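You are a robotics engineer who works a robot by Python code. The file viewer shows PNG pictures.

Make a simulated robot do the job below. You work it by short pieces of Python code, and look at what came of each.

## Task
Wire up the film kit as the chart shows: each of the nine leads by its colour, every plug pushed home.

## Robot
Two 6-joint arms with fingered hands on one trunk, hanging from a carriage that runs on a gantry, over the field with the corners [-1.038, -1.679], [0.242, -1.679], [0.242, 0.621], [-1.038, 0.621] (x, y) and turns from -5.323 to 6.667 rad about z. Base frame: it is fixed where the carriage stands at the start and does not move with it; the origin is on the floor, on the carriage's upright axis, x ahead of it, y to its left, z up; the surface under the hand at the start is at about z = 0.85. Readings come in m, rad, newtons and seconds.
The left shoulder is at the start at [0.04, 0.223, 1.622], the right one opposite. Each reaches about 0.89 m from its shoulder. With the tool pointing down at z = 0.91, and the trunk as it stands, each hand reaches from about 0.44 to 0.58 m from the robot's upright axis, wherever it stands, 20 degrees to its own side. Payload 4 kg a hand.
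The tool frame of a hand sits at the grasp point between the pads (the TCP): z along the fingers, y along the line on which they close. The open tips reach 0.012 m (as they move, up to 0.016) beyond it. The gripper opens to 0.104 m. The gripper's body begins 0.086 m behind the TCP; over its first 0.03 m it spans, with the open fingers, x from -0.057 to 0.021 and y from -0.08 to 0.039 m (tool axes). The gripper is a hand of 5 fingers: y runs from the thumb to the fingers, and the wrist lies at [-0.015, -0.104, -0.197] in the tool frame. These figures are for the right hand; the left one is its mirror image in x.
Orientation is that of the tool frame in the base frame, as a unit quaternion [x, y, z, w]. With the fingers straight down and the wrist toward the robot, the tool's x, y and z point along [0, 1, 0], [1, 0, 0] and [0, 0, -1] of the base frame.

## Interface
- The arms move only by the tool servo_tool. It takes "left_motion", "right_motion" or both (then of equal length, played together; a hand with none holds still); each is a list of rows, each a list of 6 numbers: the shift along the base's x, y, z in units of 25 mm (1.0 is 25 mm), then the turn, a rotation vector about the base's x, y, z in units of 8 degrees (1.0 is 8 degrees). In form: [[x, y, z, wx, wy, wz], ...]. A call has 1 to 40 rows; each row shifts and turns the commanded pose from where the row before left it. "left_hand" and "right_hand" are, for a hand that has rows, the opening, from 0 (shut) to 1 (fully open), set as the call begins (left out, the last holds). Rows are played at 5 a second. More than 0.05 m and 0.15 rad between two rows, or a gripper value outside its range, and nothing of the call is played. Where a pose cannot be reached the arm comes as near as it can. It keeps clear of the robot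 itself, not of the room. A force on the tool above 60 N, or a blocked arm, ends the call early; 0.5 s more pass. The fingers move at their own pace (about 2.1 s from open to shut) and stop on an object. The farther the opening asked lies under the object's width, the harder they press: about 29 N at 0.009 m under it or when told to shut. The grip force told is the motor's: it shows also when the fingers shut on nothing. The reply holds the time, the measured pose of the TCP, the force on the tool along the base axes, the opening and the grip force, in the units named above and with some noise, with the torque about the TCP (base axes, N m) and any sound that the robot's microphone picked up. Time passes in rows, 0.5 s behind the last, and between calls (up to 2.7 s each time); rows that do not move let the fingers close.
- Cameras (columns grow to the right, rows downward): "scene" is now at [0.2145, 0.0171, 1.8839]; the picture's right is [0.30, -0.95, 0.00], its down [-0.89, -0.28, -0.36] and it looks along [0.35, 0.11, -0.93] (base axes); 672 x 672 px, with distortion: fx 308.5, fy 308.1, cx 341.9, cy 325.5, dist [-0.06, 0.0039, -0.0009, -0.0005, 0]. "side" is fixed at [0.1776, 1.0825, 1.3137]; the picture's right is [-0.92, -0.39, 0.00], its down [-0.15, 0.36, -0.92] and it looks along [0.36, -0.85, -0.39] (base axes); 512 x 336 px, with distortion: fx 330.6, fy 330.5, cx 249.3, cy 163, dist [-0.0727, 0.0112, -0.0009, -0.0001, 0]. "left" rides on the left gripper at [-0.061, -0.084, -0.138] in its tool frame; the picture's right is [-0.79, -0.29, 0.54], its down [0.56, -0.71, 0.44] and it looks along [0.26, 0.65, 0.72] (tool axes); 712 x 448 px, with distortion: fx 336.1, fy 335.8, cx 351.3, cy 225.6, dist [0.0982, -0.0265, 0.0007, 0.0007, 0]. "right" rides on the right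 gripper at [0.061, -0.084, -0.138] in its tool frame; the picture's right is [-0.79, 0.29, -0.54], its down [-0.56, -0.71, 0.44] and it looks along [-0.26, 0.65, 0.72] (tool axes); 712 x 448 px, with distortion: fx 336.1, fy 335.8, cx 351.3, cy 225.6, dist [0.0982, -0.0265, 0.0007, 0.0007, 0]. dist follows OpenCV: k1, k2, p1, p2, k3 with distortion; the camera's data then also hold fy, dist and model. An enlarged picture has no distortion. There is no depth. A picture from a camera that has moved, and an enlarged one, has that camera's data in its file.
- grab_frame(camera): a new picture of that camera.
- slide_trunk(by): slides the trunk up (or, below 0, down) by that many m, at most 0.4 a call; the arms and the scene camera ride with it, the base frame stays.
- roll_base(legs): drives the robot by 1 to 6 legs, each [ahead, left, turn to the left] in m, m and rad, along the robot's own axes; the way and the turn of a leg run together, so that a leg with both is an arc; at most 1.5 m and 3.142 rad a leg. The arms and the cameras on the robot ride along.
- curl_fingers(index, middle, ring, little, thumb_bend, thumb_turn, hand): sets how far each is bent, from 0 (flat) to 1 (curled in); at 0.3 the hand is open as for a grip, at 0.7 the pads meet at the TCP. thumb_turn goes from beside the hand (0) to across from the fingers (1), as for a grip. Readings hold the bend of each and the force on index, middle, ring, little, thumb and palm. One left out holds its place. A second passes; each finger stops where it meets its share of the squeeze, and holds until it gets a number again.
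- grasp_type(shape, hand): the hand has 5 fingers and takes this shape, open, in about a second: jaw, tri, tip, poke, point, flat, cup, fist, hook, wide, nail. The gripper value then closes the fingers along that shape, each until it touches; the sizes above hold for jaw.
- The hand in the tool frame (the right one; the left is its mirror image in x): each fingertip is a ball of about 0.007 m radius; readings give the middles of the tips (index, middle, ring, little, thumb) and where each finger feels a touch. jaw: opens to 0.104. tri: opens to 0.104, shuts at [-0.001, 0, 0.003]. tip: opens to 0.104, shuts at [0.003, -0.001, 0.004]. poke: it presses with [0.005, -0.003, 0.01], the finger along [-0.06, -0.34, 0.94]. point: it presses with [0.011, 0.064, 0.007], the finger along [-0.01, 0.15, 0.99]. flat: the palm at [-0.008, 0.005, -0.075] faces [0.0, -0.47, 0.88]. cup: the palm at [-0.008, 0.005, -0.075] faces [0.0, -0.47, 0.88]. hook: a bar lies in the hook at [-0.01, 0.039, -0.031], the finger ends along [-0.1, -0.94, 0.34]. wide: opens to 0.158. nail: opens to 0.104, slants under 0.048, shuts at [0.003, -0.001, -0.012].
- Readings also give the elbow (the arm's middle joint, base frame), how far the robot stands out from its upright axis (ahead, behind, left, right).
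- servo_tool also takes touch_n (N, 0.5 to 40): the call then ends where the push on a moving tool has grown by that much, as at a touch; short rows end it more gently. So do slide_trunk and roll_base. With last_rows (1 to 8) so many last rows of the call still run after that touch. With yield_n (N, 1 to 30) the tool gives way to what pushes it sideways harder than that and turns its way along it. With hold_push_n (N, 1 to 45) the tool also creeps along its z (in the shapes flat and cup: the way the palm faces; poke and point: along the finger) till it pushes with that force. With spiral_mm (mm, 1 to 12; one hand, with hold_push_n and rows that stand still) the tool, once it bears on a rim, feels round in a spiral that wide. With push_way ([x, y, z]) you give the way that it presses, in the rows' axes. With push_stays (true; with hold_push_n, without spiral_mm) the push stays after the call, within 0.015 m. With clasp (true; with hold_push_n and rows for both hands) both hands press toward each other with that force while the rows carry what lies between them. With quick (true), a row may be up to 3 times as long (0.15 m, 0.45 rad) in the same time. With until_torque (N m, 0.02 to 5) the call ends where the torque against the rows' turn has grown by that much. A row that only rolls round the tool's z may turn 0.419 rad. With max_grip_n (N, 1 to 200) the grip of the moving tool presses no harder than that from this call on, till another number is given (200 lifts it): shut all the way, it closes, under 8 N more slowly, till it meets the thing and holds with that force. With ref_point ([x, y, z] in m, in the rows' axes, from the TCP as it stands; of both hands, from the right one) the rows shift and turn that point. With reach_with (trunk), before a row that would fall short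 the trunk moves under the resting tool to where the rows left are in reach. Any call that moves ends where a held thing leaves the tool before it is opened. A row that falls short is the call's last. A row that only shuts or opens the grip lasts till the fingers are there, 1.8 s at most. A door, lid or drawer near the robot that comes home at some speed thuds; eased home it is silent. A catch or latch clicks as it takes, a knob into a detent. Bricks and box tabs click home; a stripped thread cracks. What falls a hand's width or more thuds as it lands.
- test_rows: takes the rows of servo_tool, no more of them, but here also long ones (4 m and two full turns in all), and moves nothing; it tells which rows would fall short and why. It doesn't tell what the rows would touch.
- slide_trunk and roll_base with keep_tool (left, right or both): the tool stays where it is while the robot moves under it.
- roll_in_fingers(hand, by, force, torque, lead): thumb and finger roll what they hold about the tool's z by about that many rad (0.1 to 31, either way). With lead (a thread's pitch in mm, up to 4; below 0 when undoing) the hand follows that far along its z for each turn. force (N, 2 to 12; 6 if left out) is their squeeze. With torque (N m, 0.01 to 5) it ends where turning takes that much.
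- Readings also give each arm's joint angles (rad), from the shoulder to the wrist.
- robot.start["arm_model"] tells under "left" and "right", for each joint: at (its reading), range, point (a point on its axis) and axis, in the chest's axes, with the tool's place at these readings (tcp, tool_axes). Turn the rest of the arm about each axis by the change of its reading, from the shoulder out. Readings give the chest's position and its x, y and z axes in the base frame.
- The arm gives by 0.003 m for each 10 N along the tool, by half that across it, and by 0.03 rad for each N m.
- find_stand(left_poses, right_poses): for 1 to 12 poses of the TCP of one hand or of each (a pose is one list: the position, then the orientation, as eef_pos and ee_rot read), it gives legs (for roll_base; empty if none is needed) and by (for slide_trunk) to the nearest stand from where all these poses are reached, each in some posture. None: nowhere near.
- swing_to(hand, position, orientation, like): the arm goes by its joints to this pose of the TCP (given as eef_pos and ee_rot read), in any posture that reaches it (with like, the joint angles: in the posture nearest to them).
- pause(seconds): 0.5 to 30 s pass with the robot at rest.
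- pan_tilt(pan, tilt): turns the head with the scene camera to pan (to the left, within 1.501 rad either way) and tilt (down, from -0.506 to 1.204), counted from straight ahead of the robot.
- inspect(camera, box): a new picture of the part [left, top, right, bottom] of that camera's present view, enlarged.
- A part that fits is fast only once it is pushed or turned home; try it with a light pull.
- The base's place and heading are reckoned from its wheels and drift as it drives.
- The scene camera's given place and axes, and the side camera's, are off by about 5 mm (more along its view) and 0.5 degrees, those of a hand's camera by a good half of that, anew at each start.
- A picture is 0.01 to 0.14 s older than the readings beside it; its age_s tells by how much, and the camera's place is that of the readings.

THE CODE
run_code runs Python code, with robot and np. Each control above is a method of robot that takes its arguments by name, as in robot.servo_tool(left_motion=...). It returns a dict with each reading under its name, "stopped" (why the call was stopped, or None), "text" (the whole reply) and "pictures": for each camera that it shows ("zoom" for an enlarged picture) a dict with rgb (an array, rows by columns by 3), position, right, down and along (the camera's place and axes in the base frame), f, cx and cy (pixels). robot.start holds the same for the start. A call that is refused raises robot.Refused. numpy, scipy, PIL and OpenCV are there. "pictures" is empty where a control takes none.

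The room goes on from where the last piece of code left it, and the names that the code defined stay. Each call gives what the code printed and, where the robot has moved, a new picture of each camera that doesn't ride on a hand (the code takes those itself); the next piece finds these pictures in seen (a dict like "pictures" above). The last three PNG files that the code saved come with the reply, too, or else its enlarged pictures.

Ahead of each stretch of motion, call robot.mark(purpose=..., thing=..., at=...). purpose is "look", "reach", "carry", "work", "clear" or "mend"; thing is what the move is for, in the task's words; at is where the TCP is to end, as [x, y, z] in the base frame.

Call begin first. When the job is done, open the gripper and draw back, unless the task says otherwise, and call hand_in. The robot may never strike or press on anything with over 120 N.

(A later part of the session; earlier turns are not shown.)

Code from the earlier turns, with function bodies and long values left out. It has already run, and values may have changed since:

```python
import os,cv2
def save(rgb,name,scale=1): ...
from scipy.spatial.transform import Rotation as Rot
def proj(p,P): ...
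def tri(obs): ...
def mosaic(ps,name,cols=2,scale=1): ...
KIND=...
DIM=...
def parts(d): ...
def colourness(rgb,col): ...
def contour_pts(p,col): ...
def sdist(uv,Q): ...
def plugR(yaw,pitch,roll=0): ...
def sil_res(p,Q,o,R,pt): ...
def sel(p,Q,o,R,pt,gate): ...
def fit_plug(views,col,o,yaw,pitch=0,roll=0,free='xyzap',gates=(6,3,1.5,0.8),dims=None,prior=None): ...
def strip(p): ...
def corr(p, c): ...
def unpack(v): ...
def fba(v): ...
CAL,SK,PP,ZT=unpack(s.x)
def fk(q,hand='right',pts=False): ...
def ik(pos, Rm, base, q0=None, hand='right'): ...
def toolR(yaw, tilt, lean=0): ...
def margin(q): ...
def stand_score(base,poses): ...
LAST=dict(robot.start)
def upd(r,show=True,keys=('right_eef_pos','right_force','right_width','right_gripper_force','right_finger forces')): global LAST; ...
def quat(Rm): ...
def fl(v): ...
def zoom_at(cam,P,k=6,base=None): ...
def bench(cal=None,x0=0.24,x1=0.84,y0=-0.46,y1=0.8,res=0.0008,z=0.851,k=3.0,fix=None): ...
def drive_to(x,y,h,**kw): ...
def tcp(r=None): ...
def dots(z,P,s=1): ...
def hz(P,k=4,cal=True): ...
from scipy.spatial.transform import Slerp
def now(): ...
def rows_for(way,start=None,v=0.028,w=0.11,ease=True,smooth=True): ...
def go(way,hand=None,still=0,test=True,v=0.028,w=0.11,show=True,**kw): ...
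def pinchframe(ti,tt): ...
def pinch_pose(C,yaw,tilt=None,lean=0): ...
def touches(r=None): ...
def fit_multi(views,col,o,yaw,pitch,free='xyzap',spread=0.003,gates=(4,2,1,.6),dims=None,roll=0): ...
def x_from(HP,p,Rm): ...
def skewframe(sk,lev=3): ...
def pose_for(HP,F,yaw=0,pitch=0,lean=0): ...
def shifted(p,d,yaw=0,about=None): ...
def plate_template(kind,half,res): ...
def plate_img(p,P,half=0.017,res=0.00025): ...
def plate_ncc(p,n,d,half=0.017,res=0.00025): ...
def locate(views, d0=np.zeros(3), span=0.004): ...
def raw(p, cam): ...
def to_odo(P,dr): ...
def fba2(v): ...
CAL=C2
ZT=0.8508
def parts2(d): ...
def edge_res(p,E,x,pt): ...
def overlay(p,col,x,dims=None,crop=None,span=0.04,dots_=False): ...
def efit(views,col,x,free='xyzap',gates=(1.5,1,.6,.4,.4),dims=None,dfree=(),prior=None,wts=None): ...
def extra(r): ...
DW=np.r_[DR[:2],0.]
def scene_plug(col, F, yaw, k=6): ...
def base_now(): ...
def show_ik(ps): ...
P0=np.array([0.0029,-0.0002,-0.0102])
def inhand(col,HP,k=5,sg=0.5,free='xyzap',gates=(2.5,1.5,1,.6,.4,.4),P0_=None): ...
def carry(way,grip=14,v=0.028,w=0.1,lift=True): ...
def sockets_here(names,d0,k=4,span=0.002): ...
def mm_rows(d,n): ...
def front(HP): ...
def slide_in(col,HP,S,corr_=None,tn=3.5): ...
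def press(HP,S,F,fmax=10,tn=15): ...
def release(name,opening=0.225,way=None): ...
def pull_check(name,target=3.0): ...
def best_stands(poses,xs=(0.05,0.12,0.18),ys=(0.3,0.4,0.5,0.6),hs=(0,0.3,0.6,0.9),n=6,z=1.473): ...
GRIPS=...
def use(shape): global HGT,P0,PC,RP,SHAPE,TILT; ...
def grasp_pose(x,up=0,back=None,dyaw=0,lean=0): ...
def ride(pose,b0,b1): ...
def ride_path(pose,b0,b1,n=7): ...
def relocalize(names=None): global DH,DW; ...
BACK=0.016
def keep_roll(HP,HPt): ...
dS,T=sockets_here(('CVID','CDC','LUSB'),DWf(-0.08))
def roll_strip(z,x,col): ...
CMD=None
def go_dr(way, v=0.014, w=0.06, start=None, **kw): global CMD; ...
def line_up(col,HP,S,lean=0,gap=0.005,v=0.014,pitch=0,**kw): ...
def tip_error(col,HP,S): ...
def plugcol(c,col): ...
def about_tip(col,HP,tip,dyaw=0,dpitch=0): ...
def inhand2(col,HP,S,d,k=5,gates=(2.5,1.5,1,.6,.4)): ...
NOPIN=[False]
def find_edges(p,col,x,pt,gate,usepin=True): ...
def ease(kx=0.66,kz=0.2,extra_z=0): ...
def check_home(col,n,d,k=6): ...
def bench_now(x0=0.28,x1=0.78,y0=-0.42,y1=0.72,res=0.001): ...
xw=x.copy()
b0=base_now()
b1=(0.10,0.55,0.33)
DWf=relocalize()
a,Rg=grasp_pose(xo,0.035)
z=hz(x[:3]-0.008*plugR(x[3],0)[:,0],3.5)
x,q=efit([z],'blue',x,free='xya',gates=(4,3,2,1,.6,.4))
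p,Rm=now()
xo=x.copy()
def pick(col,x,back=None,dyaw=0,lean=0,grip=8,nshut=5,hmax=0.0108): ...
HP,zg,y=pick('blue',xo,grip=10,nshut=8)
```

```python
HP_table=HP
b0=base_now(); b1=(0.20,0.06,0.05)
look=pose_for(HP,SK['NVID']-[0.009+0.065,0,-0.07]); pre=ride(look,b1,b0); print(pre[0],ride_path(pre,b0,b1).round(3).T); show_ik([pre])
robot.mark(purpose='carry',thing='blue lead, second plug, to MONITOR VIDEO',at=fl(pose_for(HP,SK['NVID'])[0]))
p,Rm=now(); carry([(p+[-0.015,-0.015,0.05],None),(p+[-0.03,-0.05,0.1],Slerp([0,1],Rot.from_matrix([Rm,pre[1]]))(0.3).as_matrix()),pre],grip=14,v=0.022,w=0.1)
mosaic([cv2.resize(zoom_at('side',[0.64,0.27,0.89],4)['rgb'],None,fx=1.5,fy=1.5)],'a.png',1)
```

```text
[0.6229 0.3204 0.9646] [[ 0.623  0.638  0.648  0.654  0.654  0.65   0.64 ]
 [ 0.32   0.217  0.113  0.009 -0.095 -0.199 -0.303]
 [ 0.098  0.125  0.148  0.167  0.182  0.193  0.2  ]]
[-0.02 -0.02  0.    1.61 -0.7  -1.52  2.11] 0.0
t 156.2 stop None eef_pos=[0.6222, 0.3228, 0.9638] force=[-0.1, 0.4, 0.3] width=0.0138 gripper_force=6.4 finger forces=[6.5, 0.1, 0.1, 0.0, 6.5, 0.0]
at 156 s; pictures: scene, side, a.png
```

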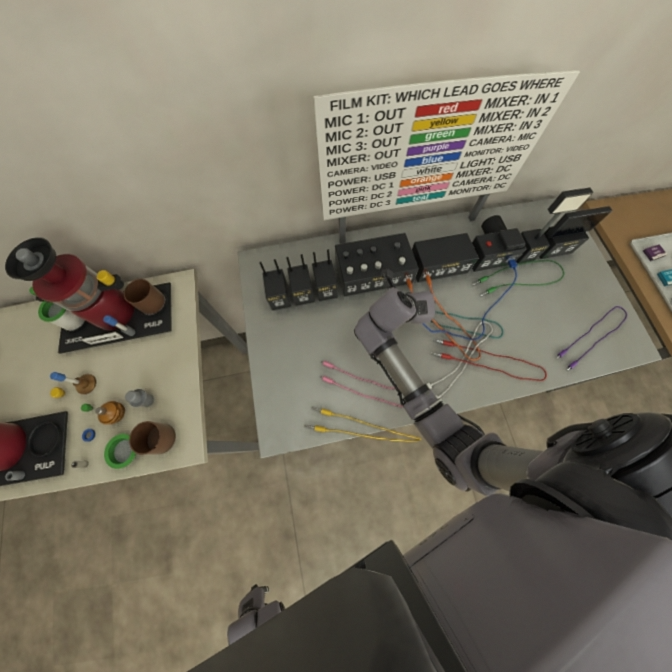

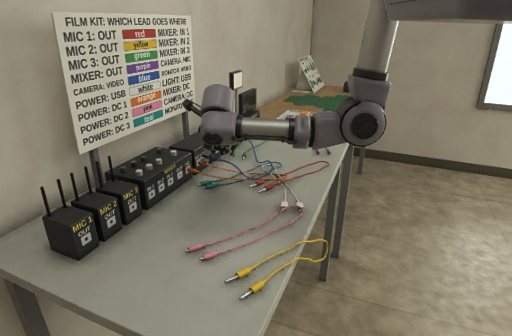

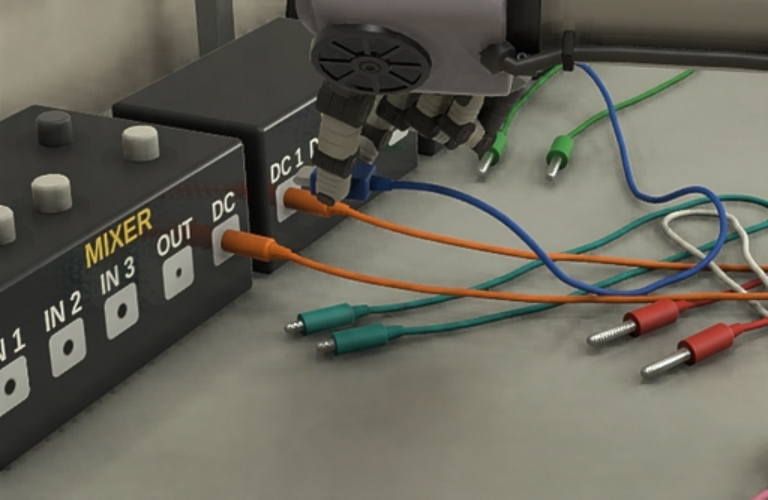

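```python
r=drive_to(*b1); print(extra(r)); DWf=relocalize()
def inhand_box(col,HP,HPt,k=5,side=None,pits=(0,8,16,26,-8)):
    p,Rm=now(); x0=x_from(keep_roll(HP,HPt),p,Rm); d=DIM[KIND[col]]; z=hz(x0[:3]-0.008*plugR(*x0[3:])[:,0],k); best=[]
    Rt=Rm@HPt[1]; Cp=HPt[0]-HPt[1][:,0]*((HPt[0]-P0)@HPt[1][:,0]); back=(HPt[0]-P0)@HPt[1][:,0]; C=p+Rm@Cp
    v=C-z['position']; v/=np.linalg.norm(v)
    def prior(y):
        u=plugR(*y[3:])[:,0]; e=y[:3]-C; e-=u*(e@u); return np.array([e@v*1000/0.7])
    for pit in pits:
        R=Rt@Rot.from_euler('y',-pit,degrees=True).as_matrix(); e=Rot.from_matrix(R).as_euler('ZYX'); y0=np.r_[C+R[:,0]*back,e[0],-e[1],e[2]]
        y,q=efit([z]+([side] if side else []),col,y0,gates=(3,2,1.5,1,.6,.4),prior=prior); best.append((q[0][2],y,q))
    best.sort(key=lambda a:-a[0]); _,y,q=best[0]; u=plugR(*y[3:])[:,0]; e=y[:3]-C
    print('in hand',np.degrees(y[3:]).round(1),q,'back',round(e@u*1000,1),'off',(Rm.T@(e-u*(e@u))*1000).round(1),'others',[(b[0],np.degrees(b[1][3:5]).round(1).tolist()) for b in best[1:]])
    return keep_roll((Rm.T@(y[:3]-p),Rm.T@plugR(*y[3:])),HPt),z,y
HP,z,x=inhand_box('blue',HP,HP_table)
dS,T=sockets_here(('NVID','NDC'),DWf(-0.3))
mosaic([overlay(z,'blue',x,crop=440,span=0.028),robot.grab_frame(camera='right')['pictures']['right']['rgb'][:440,80:520],np.vstack(T)],'a.png',3)
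```

```text
t 159.3 stop None eef_pos=[0.6395, -0.3038, 0.9648] force=[-0.4, 0.8, 0.0] width=0.0138 robot x, y, heading=[0.2005, 0.0559, 0.048]
[]
drift [-2.3 -2.3  0. ] heading 0.0004 n 14
in hand [-2.7  2.2 -0.1] [([133, 7, 88], 0.043, 204)] back 16.0 off [-0.  -0.1 -0. ] others [(204, [-2.7, 2.1]), (204, [-2.7, 2.1]), (203, [-2.7, 2.2]), (203, [-2.7, 2.1])]
sockets at [-2.  -2.7 -2.3] [0.986, 0.441] -> [-2.4 -2.3 -1. ]
at 159 s; pictures: scene, side, a.png
```

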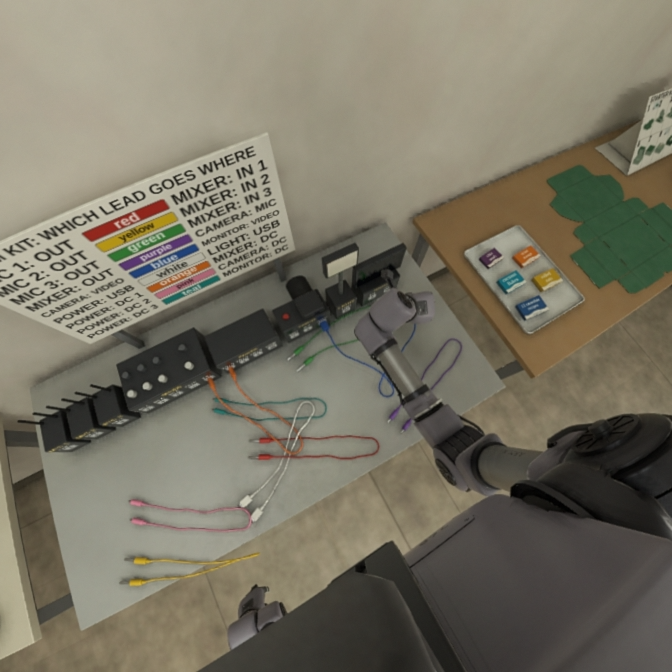

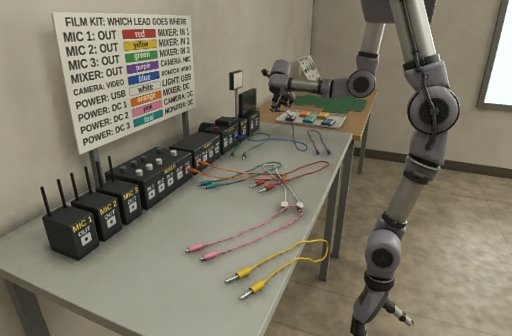

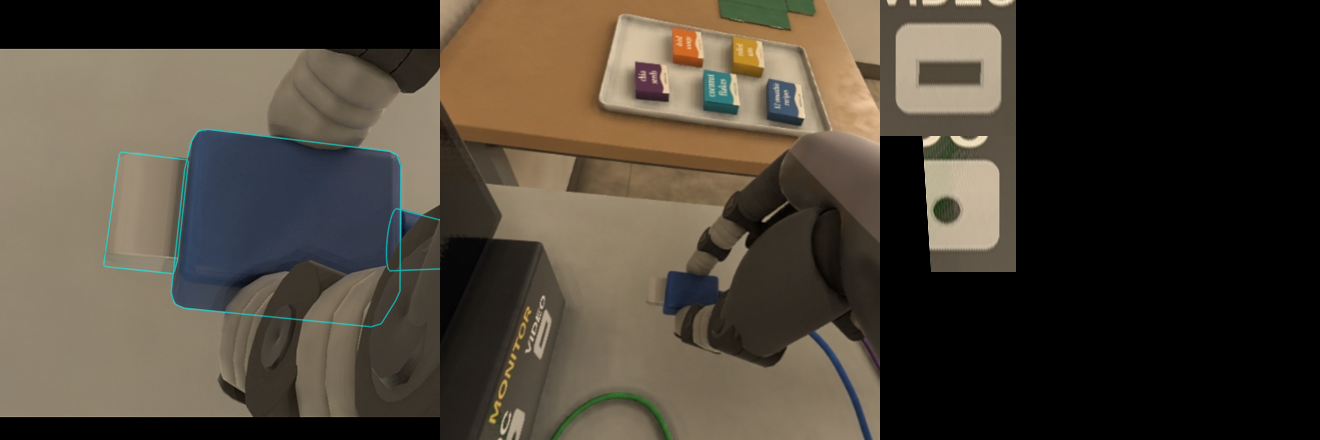

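```python
dS=np.array([-0.0025,-0.0021,-0.0003]); S=SK['NVID']+dS
r=line_up('blue',HP,S,gap=0.006,v=0.016)
HP,z,x=inhand_box('blue',HP,HP_table,pits=(0,8)); e,yw,pt=tip_error('blue',HP,S)
zd=shifted(corr(zoom_at('side',SK['NVID']-[0.02,0,0],6),CAL['side']),dS)
mosaic([overlay(z,'blue',x,crop=440,span=0.028),overlay(zd,'blue',x,crop=440,span=0.04)],'a.png',2)
```

```text
in hand [ 0.1  1.3 -0.2] [([121, 7, 95], 0.058, 187)] back 16.1 off [-0.  -0.3 -0.2] others [(187, [0.1, 1.3])]
tip-S [-6.   0.2  0.7] yaw,pitch 0.2 1.2 reading-cmd [ 1.6 -2.2  0.8]
at 161 s; pictures: scene, side, a.png
```

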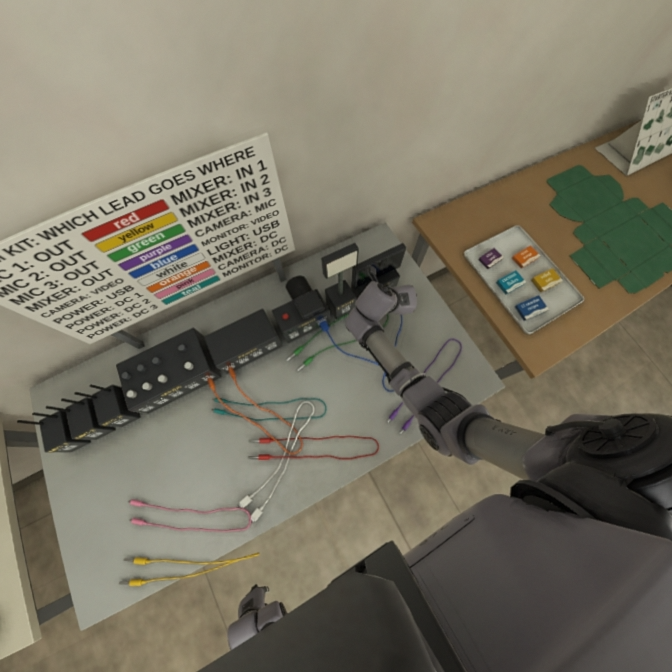

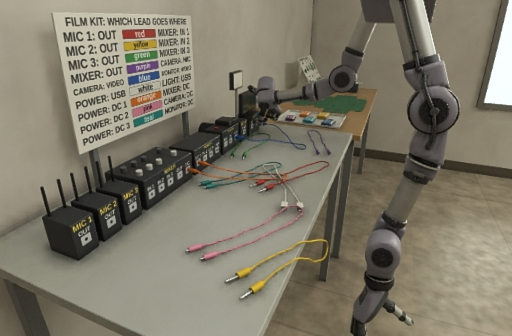

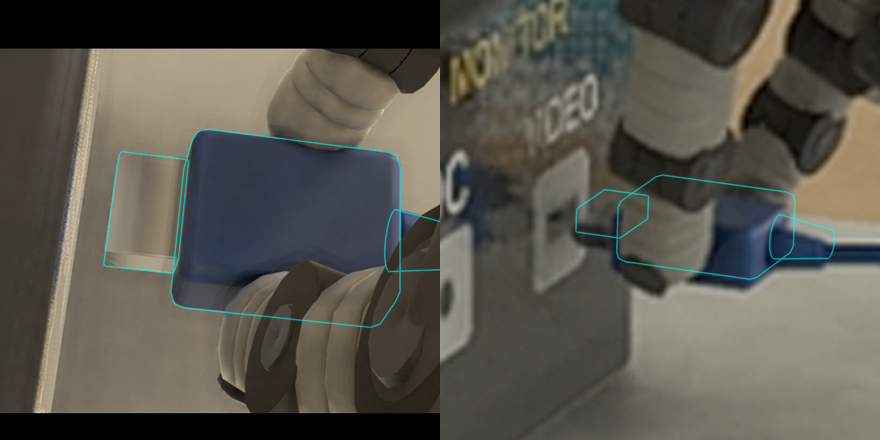

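```python
def push_in(col,HP,S,name,c=(0,0),kz=0.2,fmax=11.5,tn=3.0):
    # slide to the first resistance, then press with allowance for the arm's sag
    pl=DIM[KIND[col]]['pl']; robot.mark(purpose='work',thing='push the %s plug home in %s'%(col,name),at=fl(pose_for(HP,S)[0]))
    p,Rm=CMD; F=p+Rm@HP[0]; need=(S[0]-F[0])*1000+2
    rows=mm_rows([2.4,c[0],c[1]],2); n1=int(min(need-2.4,8.8)/1.1); rows+=mm_rows([n1*1.1,0,0],n1); rest=need-2.4-n1*1.1
    if rest>0: st=1.2 if pl<0.02 else 2.2; rows+=mm_rows([rest,0,0],int(np.ceil(rest/st)))
    r=upd(robot.servo_tool(right_motion=rows,touch_n=tn),False); F=front(HP); depth=pl-(S[0]-F[0])
    print('slid: front-S',((F-S)*1000).round(1),'depth',round(depth*1000,1),'force',r['right_force'],'grip',r['right_gripper_force'],bool(r['stopped']),extra(r))
    if depth<0.0015: return False
    if S[0]-F[0]>0.011: return False
    snap='snap' in r['text']
    left=max((S[0]-F[0])*1000,0); df=max(fmax+r['right_force'][0],2); d=np.array([left+0.68*df,0,kz*df]); n=int(np.ceil(d[0]/1.3))
    r=upd(robot.servo_tool(right_motion=mm_rows(d,n),touch_n=15),False); F=front(HP)
    print('pressed: front-S',((F-S)*1000).round(1),'force',r['right_force'],'grip',r['right_gripper_force'],bool(r['stopped']),extra(r))
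    return snap or 'snap' in r['text']
ok=push_in('blue',HP,S,'MONITOR VIDEO',c=(-0.3,-0.3),kz=0.18)
if ok:
    ease(); release('blue plug in MONITOR VIDEO',0.29,way=[[-0.008,0,0.018],[-0.06,0.0,0.05]]); mosaic(check_home('blue','NVID',dS),'a.png',2); bench_now()
else:
    zd=shifted(corr(zoom_at('side',SK['NVID']-[0.02,0,0],6),CAL['side']),dS); z=hz(S-[.015,0,0],5)
    mosaic([overlay(z,'blue',np.r_[S,0,0,0],crop=440,span=0.035),overlay(zd,'blue',np.r_[S,0,0,0],crop=440,span=0.04)],'a.png',2)
```

```text
slid: front-S [-8.6 -1.3 -0.5] depth 0.2 force [-1.1, -0.1, -0.1] grip 12.7 True []
at 164 s; pictures: scene, side, a.png
```

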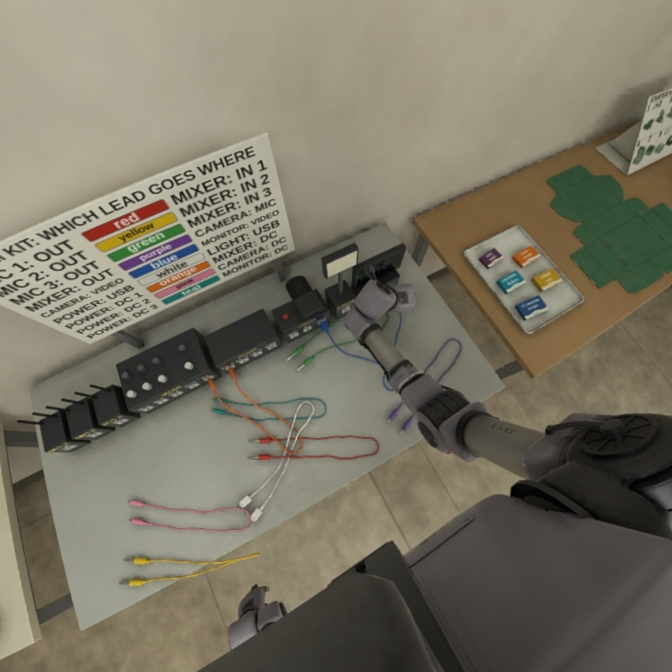

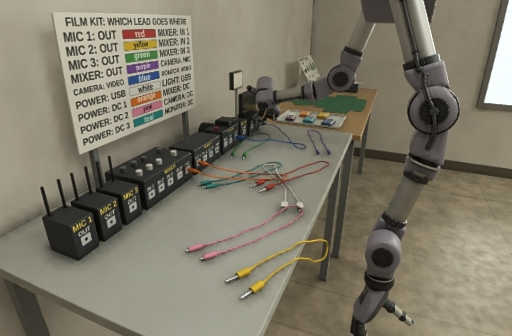

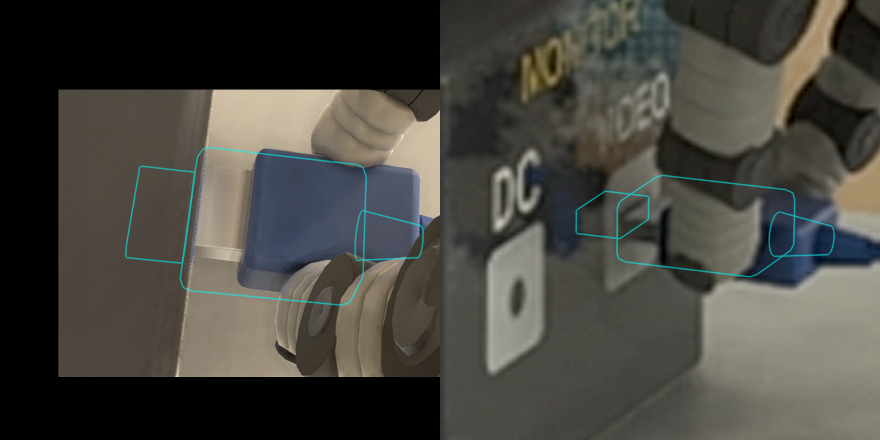

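```python
p,Rm=now(); x0=x_from(HP,p,Rm); NOPIN[0]=True
zd0=corr(zoom_at('side',SK['NVID']-[0.01,0,0],6),CAL['side']); dd,c=locate([(zd0,'NDC')],span=0.001); print('side NDC',dd,c, proj(zd0,SK['NDC']+dd)-proj(zd0,SK['NDC']))
zd=shifted(zd0,dS); z=hz(x0[:3]-[.008,0,0],5)
for vs in ([z],[z,zd]):
    x,q=efit(vs,'blue',x0,gates=(2.5,1.5,1,.6,.4,.4)); print(np.degrees(x[3:]).round(1),q,'tip-S',((x[:3]+0.0088*plugR(*x[3:])[:,0]-S)*1000).round(1))
NOPIN[0]=False
im=overlay(zd,'blue',x,crop=640,span=0.025); c=proj(zd,x[:3]+plugR(*x[3:])@[-0.005,0,0])[0]; s_=zd['f']/np.dot(x[:3]-zd['position'],zd['along'])*0.025
M=np.array([[320/s_,0,320-c[0]*320/s_],[0,320/s_,320-c[1]*320/s_]]); rawim=(255*(cv2.warpAffine(zd['rgb'].astype('uint8'),M,(640,640),flags=cv2.INTER_CUBIC)/255.)**0.6).astype('uint8')
sl=proj(zd,S+np.array([[0,.0078,.00285],[0,-.0078,.00285],[0,-.0078,-.00285],[0,.0078,-.00285]]))@M[:,:2].T+M[:,2]; cv2.polylines(im,[sl.astype('int32')],True,(255,0,0),1)
mosaic([rawim[120:520],im[120:520]],'a.png',2)
```

```text
side NDC [ 0.0063 -0.0137 -0.0049] [0.947] [[-0.7517  0.5714]]
[-2.4 -1.8 -0.2] [([118, 6, 0], 0.024, 115)] tip-S [-0.3 -2.3 -1.8]
[-1.2  0.6 -0.2] [([118, 7, 0], 0.04, 117), ([43, 14, 22], 0.197, 25)] tip-S [-0.3 -1.8 -0.8]
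at 164 s; pictures: a.png
```

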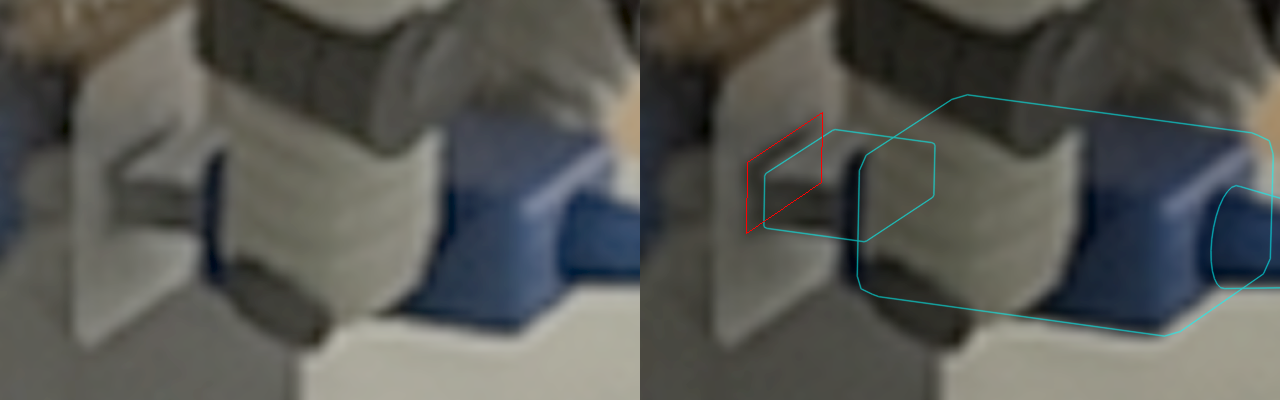

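```python
HP=(Rm.T@(x[:3]-p),Rm.T@plugR(*x[3:]))
def finish(col,HP,S,kz=0.2,fmax=11.5):
    F=front(HP); left=max((S[0]-F[0])*1000,0); df=max(fmax+LAST['right_force'][0],2); d=np.array([left+0.68*df,0,kz*df]); n=int(np.ceil(d[0]/1.3))
    r=upd(robot.servo_tool(right_motion=mm_rows(d,n),touch_n=15),False); F=front(HP)
    print('pressed: front-S',((F-S)*1000).round(1),'force',r['right_force'],'grip',r['right_gripper_force'],bool(r['stopped']),extra(r)); return 'snap' in r['text']
r=upd(robot.servo_tool(right_motion=mm_rows([-0.3,1.3,0.9],2)+mm_rows([7,0,0.2],7),touch_n=3.5)); F=front(HP); print(((F-S)*1000).round(1))
ok=False
if S[0]-F[0]<0.0073: ok=finish('blue',HP,S,kz=0.18)
if ok:
    ease(); release('blue plug in MONITOR VIDEO',0.29,way=[[-0.008,0,0.018],[-0.06,0.0,0.05]]); mosaic(check_home('blue','NVID',dS),'a.png',2); bench_now()
else:
    zd=shifted(corr(zoom_at('side',SK['NVID']-[0.02,0,0],6),CAL['side']),dS); z=hz(S-[.015,0,0],5)
    mosaic([overlay(z,'blue',np.r_[S,0,0,0],crop=440,span=0.035),overlay(zd,'blue',np.r_[S,0,0,0],crop=440,span=0.03)],'a.png',2)
```

```text
t 165.9 stop stopped in row 7 (right hand): the force on the tool changed by as much as was asked; the commanded pose now lies on the row's line, as far along as the tool got eef_pos=[0.7068, -0.305, 0.8952] force=[-2.2, -1.7, 0.1] width=0.0132 gripper_force=14.2 finger forces=[13.9, 0.1, 0.0, 0.0, 12.5, 0.0]
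[-6.  -0.4  1.3]
pressed: front-S [0.6 0.1 1.8] force [-8.1, 0.0, 0.4] grip 14.0 False ['heard: snap']
eased [-3.4, 0.5, -0.8] []
t 173.0 stop None eef_pos=[0.6529, -0.3047, 0.9467] force=[-0.7, -0.5, 0.8] width=0.0331 gripper_force=0.0 finger forces=[0.0, 0.0, 0.1, 0.0, 0.0, 0.0]
[]
home: front-S [-0.9  0.5  1.5] [-1.1 -2.1] [([250, 51, 0], 0.034, 234)]
at 173 s; pictures: scene, side, a.png, top.png
```

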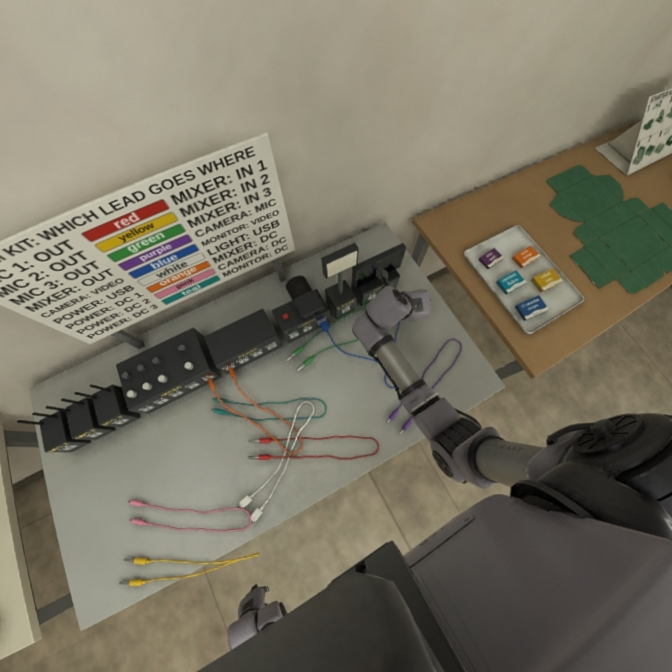

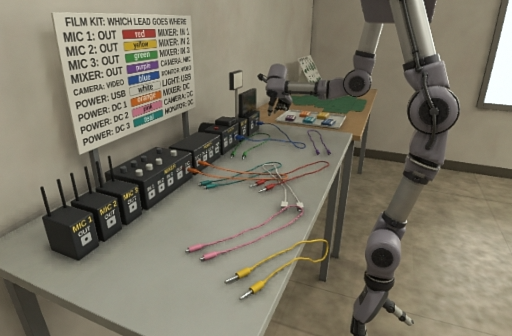

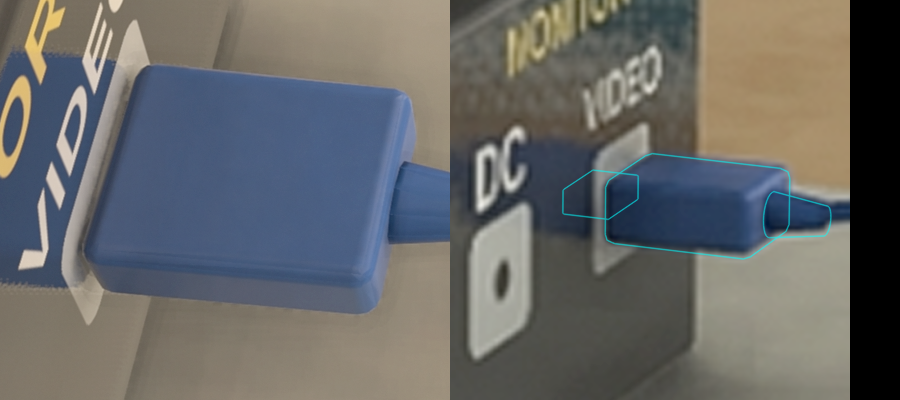

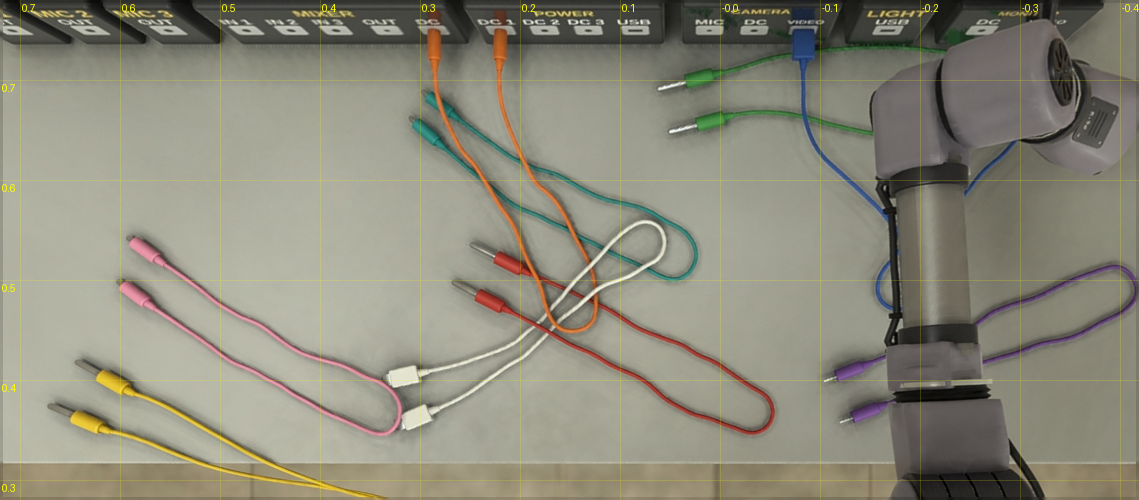

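```python
use('nail'); BACK=0.019
x,q,z=scene_plug('green',np.array([0.652,0.022])+DW[:2],104.7); print(x,np.degrees(x[3]),q); xw=x.copy(); xw[:3]-=DWf(x[1])
HPN=(np.array([0.0197,-0.0042,-0.0042]),(toolR(0,20)@GRIPS['nail']['RP'].T).T)
best_stands([grasp_pose(xw),grasp_pose(xw,0.05),pose_for(HPN,SK['IN3']-[.09,0,0]),pose_for(HPN,SK['IN3'])],xs=(0.12,0.17,0.22),ys=(0.4,0.46,0.52,0.58),hs=(0.1,0.3,0.5,0.7))
best_stands([pose_for(HPN,SK['MIC3']-[.09,0,0]),pose_for(HPN,SK['MIC3'])],xs=(0.1,0.16,0.22),ys=(0.5,0.6),hs=(0.3,0.5,0.7,0.9))
save(overlay(z,'green',x,crop=200),'a.png')
```

```text
[0.6514 0.0214 0.8578 1.8302 0.     0.    ] 104.86401496380687 [([135, 32, 63, 25], 0.062, 191)]
(0.36, 0.12, 0.46, 0.5, [[-0.3, 0.9, 0.9, 2.1, -0.5, -0.8], [0.4, -0.1, 0.8, -0.7, -1.5, 2.6]])
(0.28, 0.17, 0.52, 0.3, [[0.0, 0.8, 0.7, 1.9, -0.7, -0.9], [0.3, -0.2, 1.0, -0.9, -1.4, 2.5]])
(0.21, 0.12, 0.4, 0.5, [[-0.4, 0.9, 1.2, 1.7, -0.3, -0.3], [0.5, -0.1, 0.6, -0.8, -1.5, 2.7]])
(0.17, 0.22, 0.52, 0.3, [[-0.3, 0.9, 0.9, 2.1, -0.6, -0.9], [0.1, -0.2, 1.2, -0.9, -1.5, 2.5]])
(0.16, 0.22, 0.46, 0.5, [[-0.7, 1.0, 1.1, 2.7, -0.4, -1.2], [0.1, -0.2, 1.2, -0.8, -1.6, 2.6]])
(0.16, 0.17, 0.52, 0.5, [[-0.3, 0.9, 0.5, 2.4, -0.7, -1.1], [0.1, -0.0, 1.2, -0.7, -1.6, 2.5]])
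(0.32, 0.1, 0.6, 0.7, [[0.1, -0.0, 1.3, -0.6, -1.7, 2.7], [0.3, 0.1, 1.0, -0.5, -1.6, 2.7]])
(0.31, 0.16, 0.6, 0.7, [[-0.1, -0.1, 1.4, -0.7, -1.7, 2.7], [0.1, 0.0, 1.2, -0.6, -1.7, 2.7]])
(0.31, 0.16, 0.6, 0.5, [[0.0, -0.2, 1.3, -0.9, -1.6, 2.6], [0.3, -0.1, 1.0, -0.8, -1.6, 2.6]])
(0.3, 0.22, 0.6, 0.7, [[-0.2, -0.2, 1.5, -0.8, -1.7, 2.7], [-0.0, -0.1, 1.4, -0.7, -1.7, 2.7]])
(0.28, 0.1, 0.6, 0.5, [[0.2, -0.2, 1.1, -0.8, -1.6, 2.6], [0.5, -0.1, 0.7, -0.7, -1.5, 2.7]])
(0.21, 0.16, 0.5, 0.7, [[0.1, -0.2, 1.2, -0.8, -1.7, 2.8], [0.3, -0.1, 0.9, -0.7, -1.7, 2.8]])
at 173 s; pictures: a.png
```

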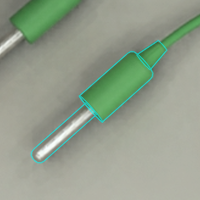

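```python
def stand_for(pose,target_xy,h):
    # base place at heading h that brings the tool (riding) over target_xy
    b0=base_now(); rel=Rot.from_euler('z',h-b0[2]).as_matrix()[:2,:2]@(pose[0][:2]-np.array(b0[:2]))
    return (float(target_xy[0]-rel[0]),float(target_xy[1]-rel[1]),h)
def hover_over(col,x,opening,up=0.028,via=None,back=None,dyaw=0,lean=0,k=3.2,v=0.025):
    a,Rg=grasp_pose(x,up,back,dyaw,lean); p,Rm=now()
    r=go((via or [])+[(a+[0,0,0.02],Rg),(a,Rg)],hand=opening,v=v,w=0.12,show=False); assert not r['stopped'],r['stopped']
    d=DIM[KIND[col]]; z=hz(x[:3]+(d['pl']-0.028)/2*plugR(x[3],0)[:,0],k); y,q=efit([z],col,x,free='xya',gates=(4,3,2,1,.6,.4))
    print('hover fit',((y[:3]-x[:3])*1000).round(1),round(np.degrees(y[3]),1),q,'width',LAST['right_width'])
    return y,[overlay(z,col,y),robot.grab_frame(camera='right')['pictures']['right']]
b1=stand_for(now(),(0.635,-0.02),0.12); print(b1,ride_path(now(),base_now(),b1).round(3).T,ik(*grasp_pose(xw),(*b1,1.473)))
robot.mark(purpose='reach',thing='green lead, first plug',at=fl(grasp_pose(xw)[0]))
drive_to(*b1); DWf=relocalize()
upd(robot.grasp_type(shape='nail',hand='right'),False)
x=xw.copy(); x[:3]+=DWf(x[1]); x,T=hover_over('green',x,0.215); mosaic(T,'a.png',2,0.8)
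```

```text
(0.15827664200494462, 0.3069044456016032, 0.12) [[ 0.653  0.651  0.649  0.646  0.643  0.639  0.635]
 [-0.305 -0.257 -0.21  -0.162 -0.115 -0.067 -0.02 ]
 [ 0.201  0.195  0.189  0.182  0.174  0.167  0.158]] (array([ 0.0036,  0.3406,  0.    ,  1.3325,  0.7428, -0.7422, -0.0573]), 2.344296611953394e-15)
t 175.1 stop None eef_pos=[0.634, -0.0159, 0.9454] force=[0.1, 0.0, -0.2] width=0.0331 robot x, y, heading=[0.1594, 0.3097, 0.126]
drift [-2.3 -0.9  0. ] heading 0.0004 n 13
hover fit [1.5 2.4 0. ] 104.9 [([149, 11, 213, 2], 0.033, 346)] width 0.0212
at 180 s; pictures: scene, side, a.png
```

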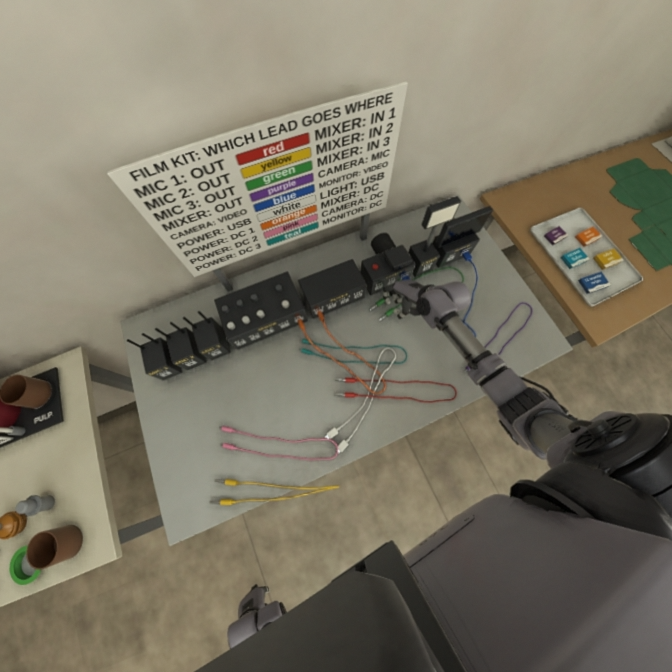

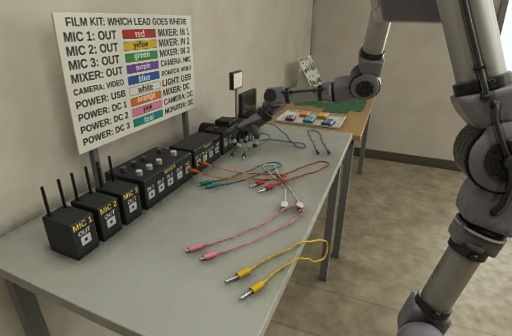

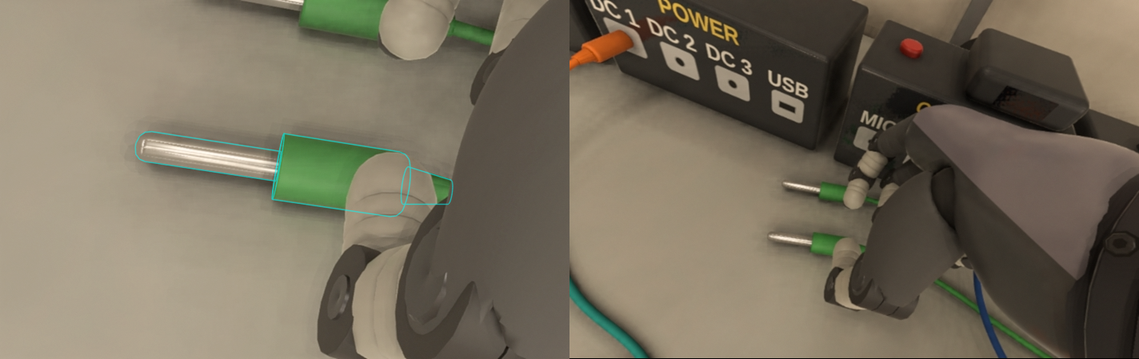

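```python
xo=x.copy(); xo[0]-=0.001
HP,zg,y=pick('green',xo,grip=9); HP_table=HP
robot.mark(purpose='carry',thing='green lead, first plug, to MIXER IN 3',at=fl(pose_for(HP,SK['IN3'])[0]))
p,Rm=now(); r=carry([(p+[-0.01,0.012,0.04],None),pose_for(HP,[0.625,0.06,0.93],80)],grip=14,v=0.02,w=0.08); print(touches())
assert not r['stopped'] and len(touches())==2
b1=(0.15,0.57,0.33); print(ride_path(now(),base_now(),b1).round(3).T, ride(now(),base_now(),b1)[0])
HP,z,x=inhand('green',HP); save(overlay(z,'green',x,crop=400,span=0.04),'a.png')
```

```text
down: tips above bench [12.6 13.2] [1.3, 0.1, 0.0, 0.0, 0.0, 0.1] True
Traceback (most recent call last):
  File "code71", line 3, in <module>
    HP,zg,y=pick('green',xo,grip=9); HP_table=HP
            ~~~~^^^^^^^^^^^^^^^^^^^
  File "code62", line 8, in pick
    if (P[[0,4],2]-ZT).mean()>hmax: raise RuntimeError('stopped high')
                                    ^^^^^^^^^^^^^^^^^^^^^^^^^^^^^^^^^^
RuntimeError: stopped high
at 183 s; pictures: scene, side
```

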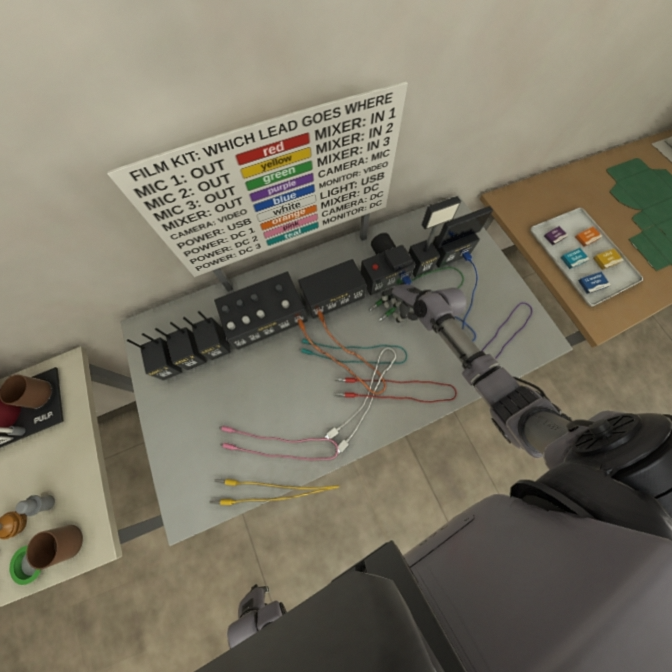

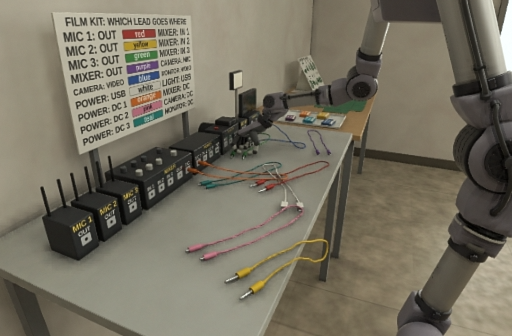

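```python
p,Rm=now(); print([p+Rm@t for t in touches()],touches(),LAST['right_force'])
z=hz(p+[0.015,0,0.012],3); zd=zoom_at('side',p+[0.015,0,0.02],6)
mosaic([z,cv2.resize(zd['rgb'][40:290,90:420],None,fx=1.8,fy=1.8,interpolation=cv2.INTER_CUBIC)],'a.png',2)
```

```text
[array([0.6953, 0.0096, 0.863 ])] [array([ 0.0077,  0.0383, -0.0112])] [-0.8, 0.0, 1.8]
at 183 s; pictures: a.png
```

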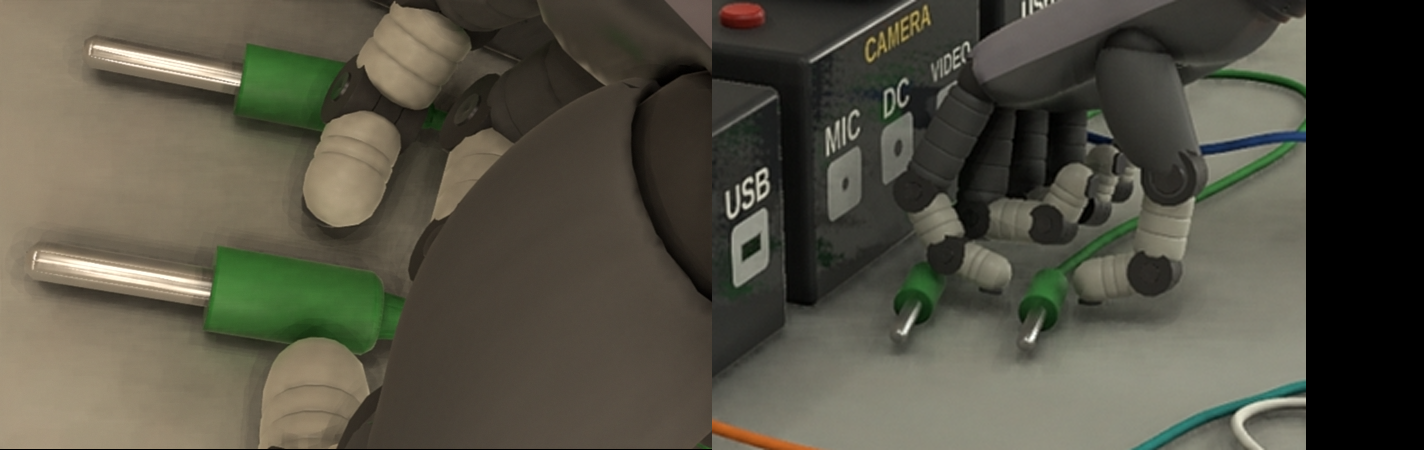

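```python
u=plugR(x[3],0)[:,1]
r=upd(robot.servo_tool(right_motion=mm_rows(u*4.2,2)+[[0,0,-0.06,0,0,0]]*6,touch_n=3.5)); p,Rm=now(); P=p+np.array(LAST['right_fingertips'])@Rm.T; print((P[[0,4],2]-ZT)*1000,[p+Rm@t for t in touches()])
def shut(col,x,grip=9,nshut=5,back=None):
    r=upd(robot.servo_tool(right_motion=[[0,0,0,0,0,0]]*nshut,right_hand=0.0,max_grip_n=grip,hold_push_n=3 if SHAPE=='nail' else 2,push_way=[0,0,-1]))
    p,Rm=now(); d=DIM[KIND[col]]; C=p+Rm@P0; u=plugR(x[3],0)[:,0]; x0=x.copy(); x0[:2]=(C+u*(back or BACK))[:2]
    z=hz(x0[:3]+u*(d['pl']-0.024)/2,4.5 if d['pl']<.02 else 4); best=None
    for dy in (0,0.1,-0.1):
        y,q=efit([z],col,x0+[0,0,0,dy,0,0],free='xya',gates=(4,3,2,1,.6,.4))
        if best is None or q[0][2]>best[1][0][2]: best=(y,q)
        if q[0][2]>(170 if d['pl']<.02 else 280): break
    y,q=best; HP=(Rm.T@(y[:3]-p),Rm.T@plugR(*y[3:])); print('gripped',HP[0],HP[1][:,0],q,touches(),'tips',((p+np.array(LAST['right_fingertips'])[[0,4]]@Rm.T)[:,2]-ZT).round(4))
    return HP,z,y
assert (P[[0,4],2]-ZT).mean()<0.0105
HP,zg,y=shut('green',x); HP_table=HP
robot.mark(purpose='carry',thing='green lead, first plug, to MIXER IN 3',at=fl(pose_for(HP,SK['IN3'])[0]))
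p,Rm=now(); r=carry([(p+[-0.01,0.012,0.04],None),pose_for(HP,[0.625,0.06,0.93],80)],grip=14,v=0.02,w=0.08); print(touches())
assert not r['stopped'] and len(touches())==2
b1=(0.15,0.57,0.33); print(ride_path(now(),base_now(),b1).round(3).T, ride(now(),base_now(),b1)[0])
HP,z,x=inhand('green',HP); save(overlay(z,'green',x,crop=400,span=0.04),'a.png')
```

```text
t 184.8 stop stopped in row 8 (right hand): the force on the tool changed by as much as was asked; the commanded pose now lies on the row's line, as far along as the tool got eef_pos=[0.6526, 0.0053, 0.8454] force=[-0.9, -0.3, 3.0] width=0.0233 gripper_force=0.0 finger forces=[0.0, 0.0, 0.0, 0.0, 2.7, 0.1]
[6.8016 6.2401] [array([ 0.6392, -0.0005,  0.8486])]
t 187.4 stop None eef_pos=[0.652, 0.0045, 0.845] force=[-0.9, 0.2, 3.2] width=0.0096 gripper_force=8.7 finger forces=[7.2, 0.1, 0.1, 0.0, 10.7, 0.0]
gripped [ 0.0208 -0.006  -0.0069] [ 0.8924 -0.2982  0.3387] [([161, 14, 210, 34], 0.032, 341)] [array([ 0.0049,  0.0047, -0.0135]), array([-0.0003, -0.01  , -0.0123])] tips [0.0068 0.0068]
t 190.1 stop None eef_pos=[0.6223, 0.0422, 0.9166] force=[-1.1, 0.1, 0.4] width=0.0082 gripper_force=6.8 finger forces=[5.8, 0.1, 0.1, 0.1, 5.9, 0.0]
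[array([ 0.0057,  0.0044, -0.012 ]), array([ 0.0022, -0.0093, -0.0113])]
[[0.623 0.634 0.644 0.652 0.657 0.661 0.662]
 [0.041 0.101 0.16  0.22  0.28  0.341 0.401]
 [0.155 0.158 0.16  0.159 0.158 0.155 0.15 ]] [0.6623 0.4009 0.9144]
in hand: yaw,pitch,roll [76.6 -9.3 -0.1] [([167, 24, 201, 0], 0.031, 316)] back 19.2 off [ 0.7  0.5 -0.9]
at 190 s; pictures: scene, side, a.png
```

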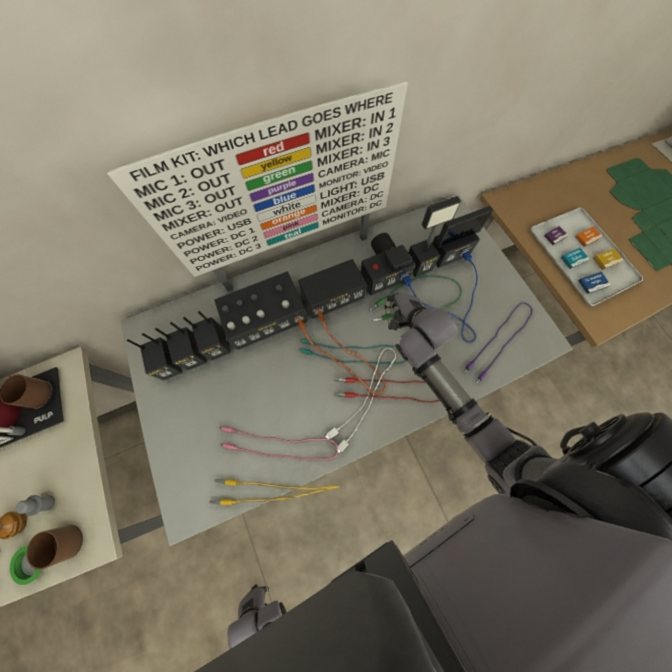

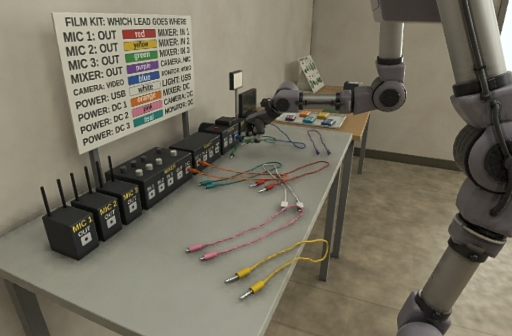

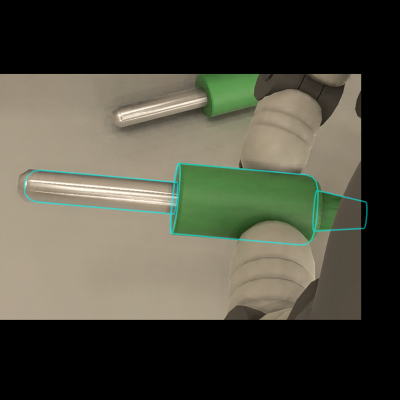

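```python
def inhand_m(col,HP,HPt,k=None,side=None,pits=(0,8,-8,16),sg=0.5,box=False,shift=None):
    p,Rm=now(); x0=x_from(HP,p,Rm); d=DIM[KIND[col]]; z=hz(x0[:3]+(d['pl']-0.024)/2*plugR(*x0[3:])[:,0],k or (5 if d['pl']<.02 else 3.8)); best=[]
    Rt=Rm@keep_roll(HP,HPt)[1]; back=(HP[0]-P0)@HP[1][:,0]; C=p+Rm@(HPt[0]-HPt[1][:,0]*((HPt[0]-P0)@HPt[1][:,0]) if box else P0+(shift if shift is not None else 0))
    v=C-z['position']; v/=np.linalg.norm(v)
    def prior(y):
        u=plugR(*y[3:])[:,0]; e=y[:3]-C; e-=u*(e@u); return np.array([e@v*1000/sg])
    for pit in pits:
        R=Rt@Rot.from_euler('y',-pit,degrees=True).as_matrix(); e=Rot.from_matrix(R).as_euler('ZYX'); y0=np.r_[C+R[:,0]*back,e[0],-e[1],e[2]]
        y,q=efit([z]+([side] if side else []),col,y0,gates=(3.5,2.5,1.5,1,.6,.4),prior=prior); best.append((q[0][2],y,q))
    best.sort(key=lambda a:-a[0]); _,y,q=best[0]; u=plugR(*y[3:])[:,0]; e=y[:3]-C
    print('in hand',np.degrees(y[3:]).round(1),q,'back',round(e@u*1000,1),'off',(Rm.T@(e-u*(e@u))*1000).round(1),'others',[(b[0],np.degrees(b[1][3:5]).round(1).tolist()) for b in best[1:]])
    return keep_roll((Rm.T@(y[:3]-p),Rm.T@plugR(*y[3:])),HPt),z,y
HP,z,x=inhand_m('green',HP,HP_table)
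r=drive_to(0.135,0.56,0.33); DWf=relocalize(); dS=DWf(0.37); S=SK['IN3']+dS
p,Rm=now(); look=pose_for(HP,S-[0.03+0.04,0,-0.012]); show_ik([look])
r=carry([pose_for(HP,[0.648,0.395,0.92],45),look],lift=False,v=0.02,w=0.1)
HP,z,x=inhand_m('green',HP,HP_table); print(touches())
dS,T=sockets_here(('IN3','OUT','IN2'),dS)
mosaic([overlay(z,'green',x,crop=440,span=0.04),robot.grab_frame(camera='right')['pictures']['right']['rgb'][:440,80:520],np.vstack(T)],'a.png',3)
```

```text
in hand [81.4 -0.3 -0.3] [([171, 22, 214, 44], 0.052, 398)] back 19.3 off [ 0.5  0.6 -0.8] others [(328, [76.7, -9.2]), (323, [76.2, -10.1]), (321, [76.2, -10.0])]
t 192.2 stop None eef_pos=[0.6475, 0.3931, 0.9167] force=[-0.2, 0.3, -1.1] width=0.0082 robot x, y, heading=[0.1349, 0.5617, 0.331]
drift [-1.6  0.7  0. ] heading 0.0005 n 13
[ 0.11 -0.11  0.    1.22 -0.78 -1.55  2.48] 0.0
t 196.6 stop None eef_pos=[0.6446, 0.3685, 0.8915] force=[0.2, -0.8, -0.4] width=0.0082 gripper_force=6.6 finger forces=[5.6, 0.0, 0.1, 0.0, 5.5, 0.0]
in hand [-1.2  0.   0.1] [([147, 21, 214, 40], 0.05, 367)] back 19.4 off [ 0.5  0.7 -0.7] others [(365, [-1.2, -0.0]), (363, [-1.2, 0.0]), (72, [-9.5, 3.8])]
[array([ 0.0054,  0.0047, -0.0127]), array([ 0.0026, -0.0089, -0.0121])]
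sockets at [-2.7 -0.2 -1. ] [0.98, 0.977, 0.98] -> [-3.   0.2 -0.3]
at 197 s; pictures: scene, side, a.png
```

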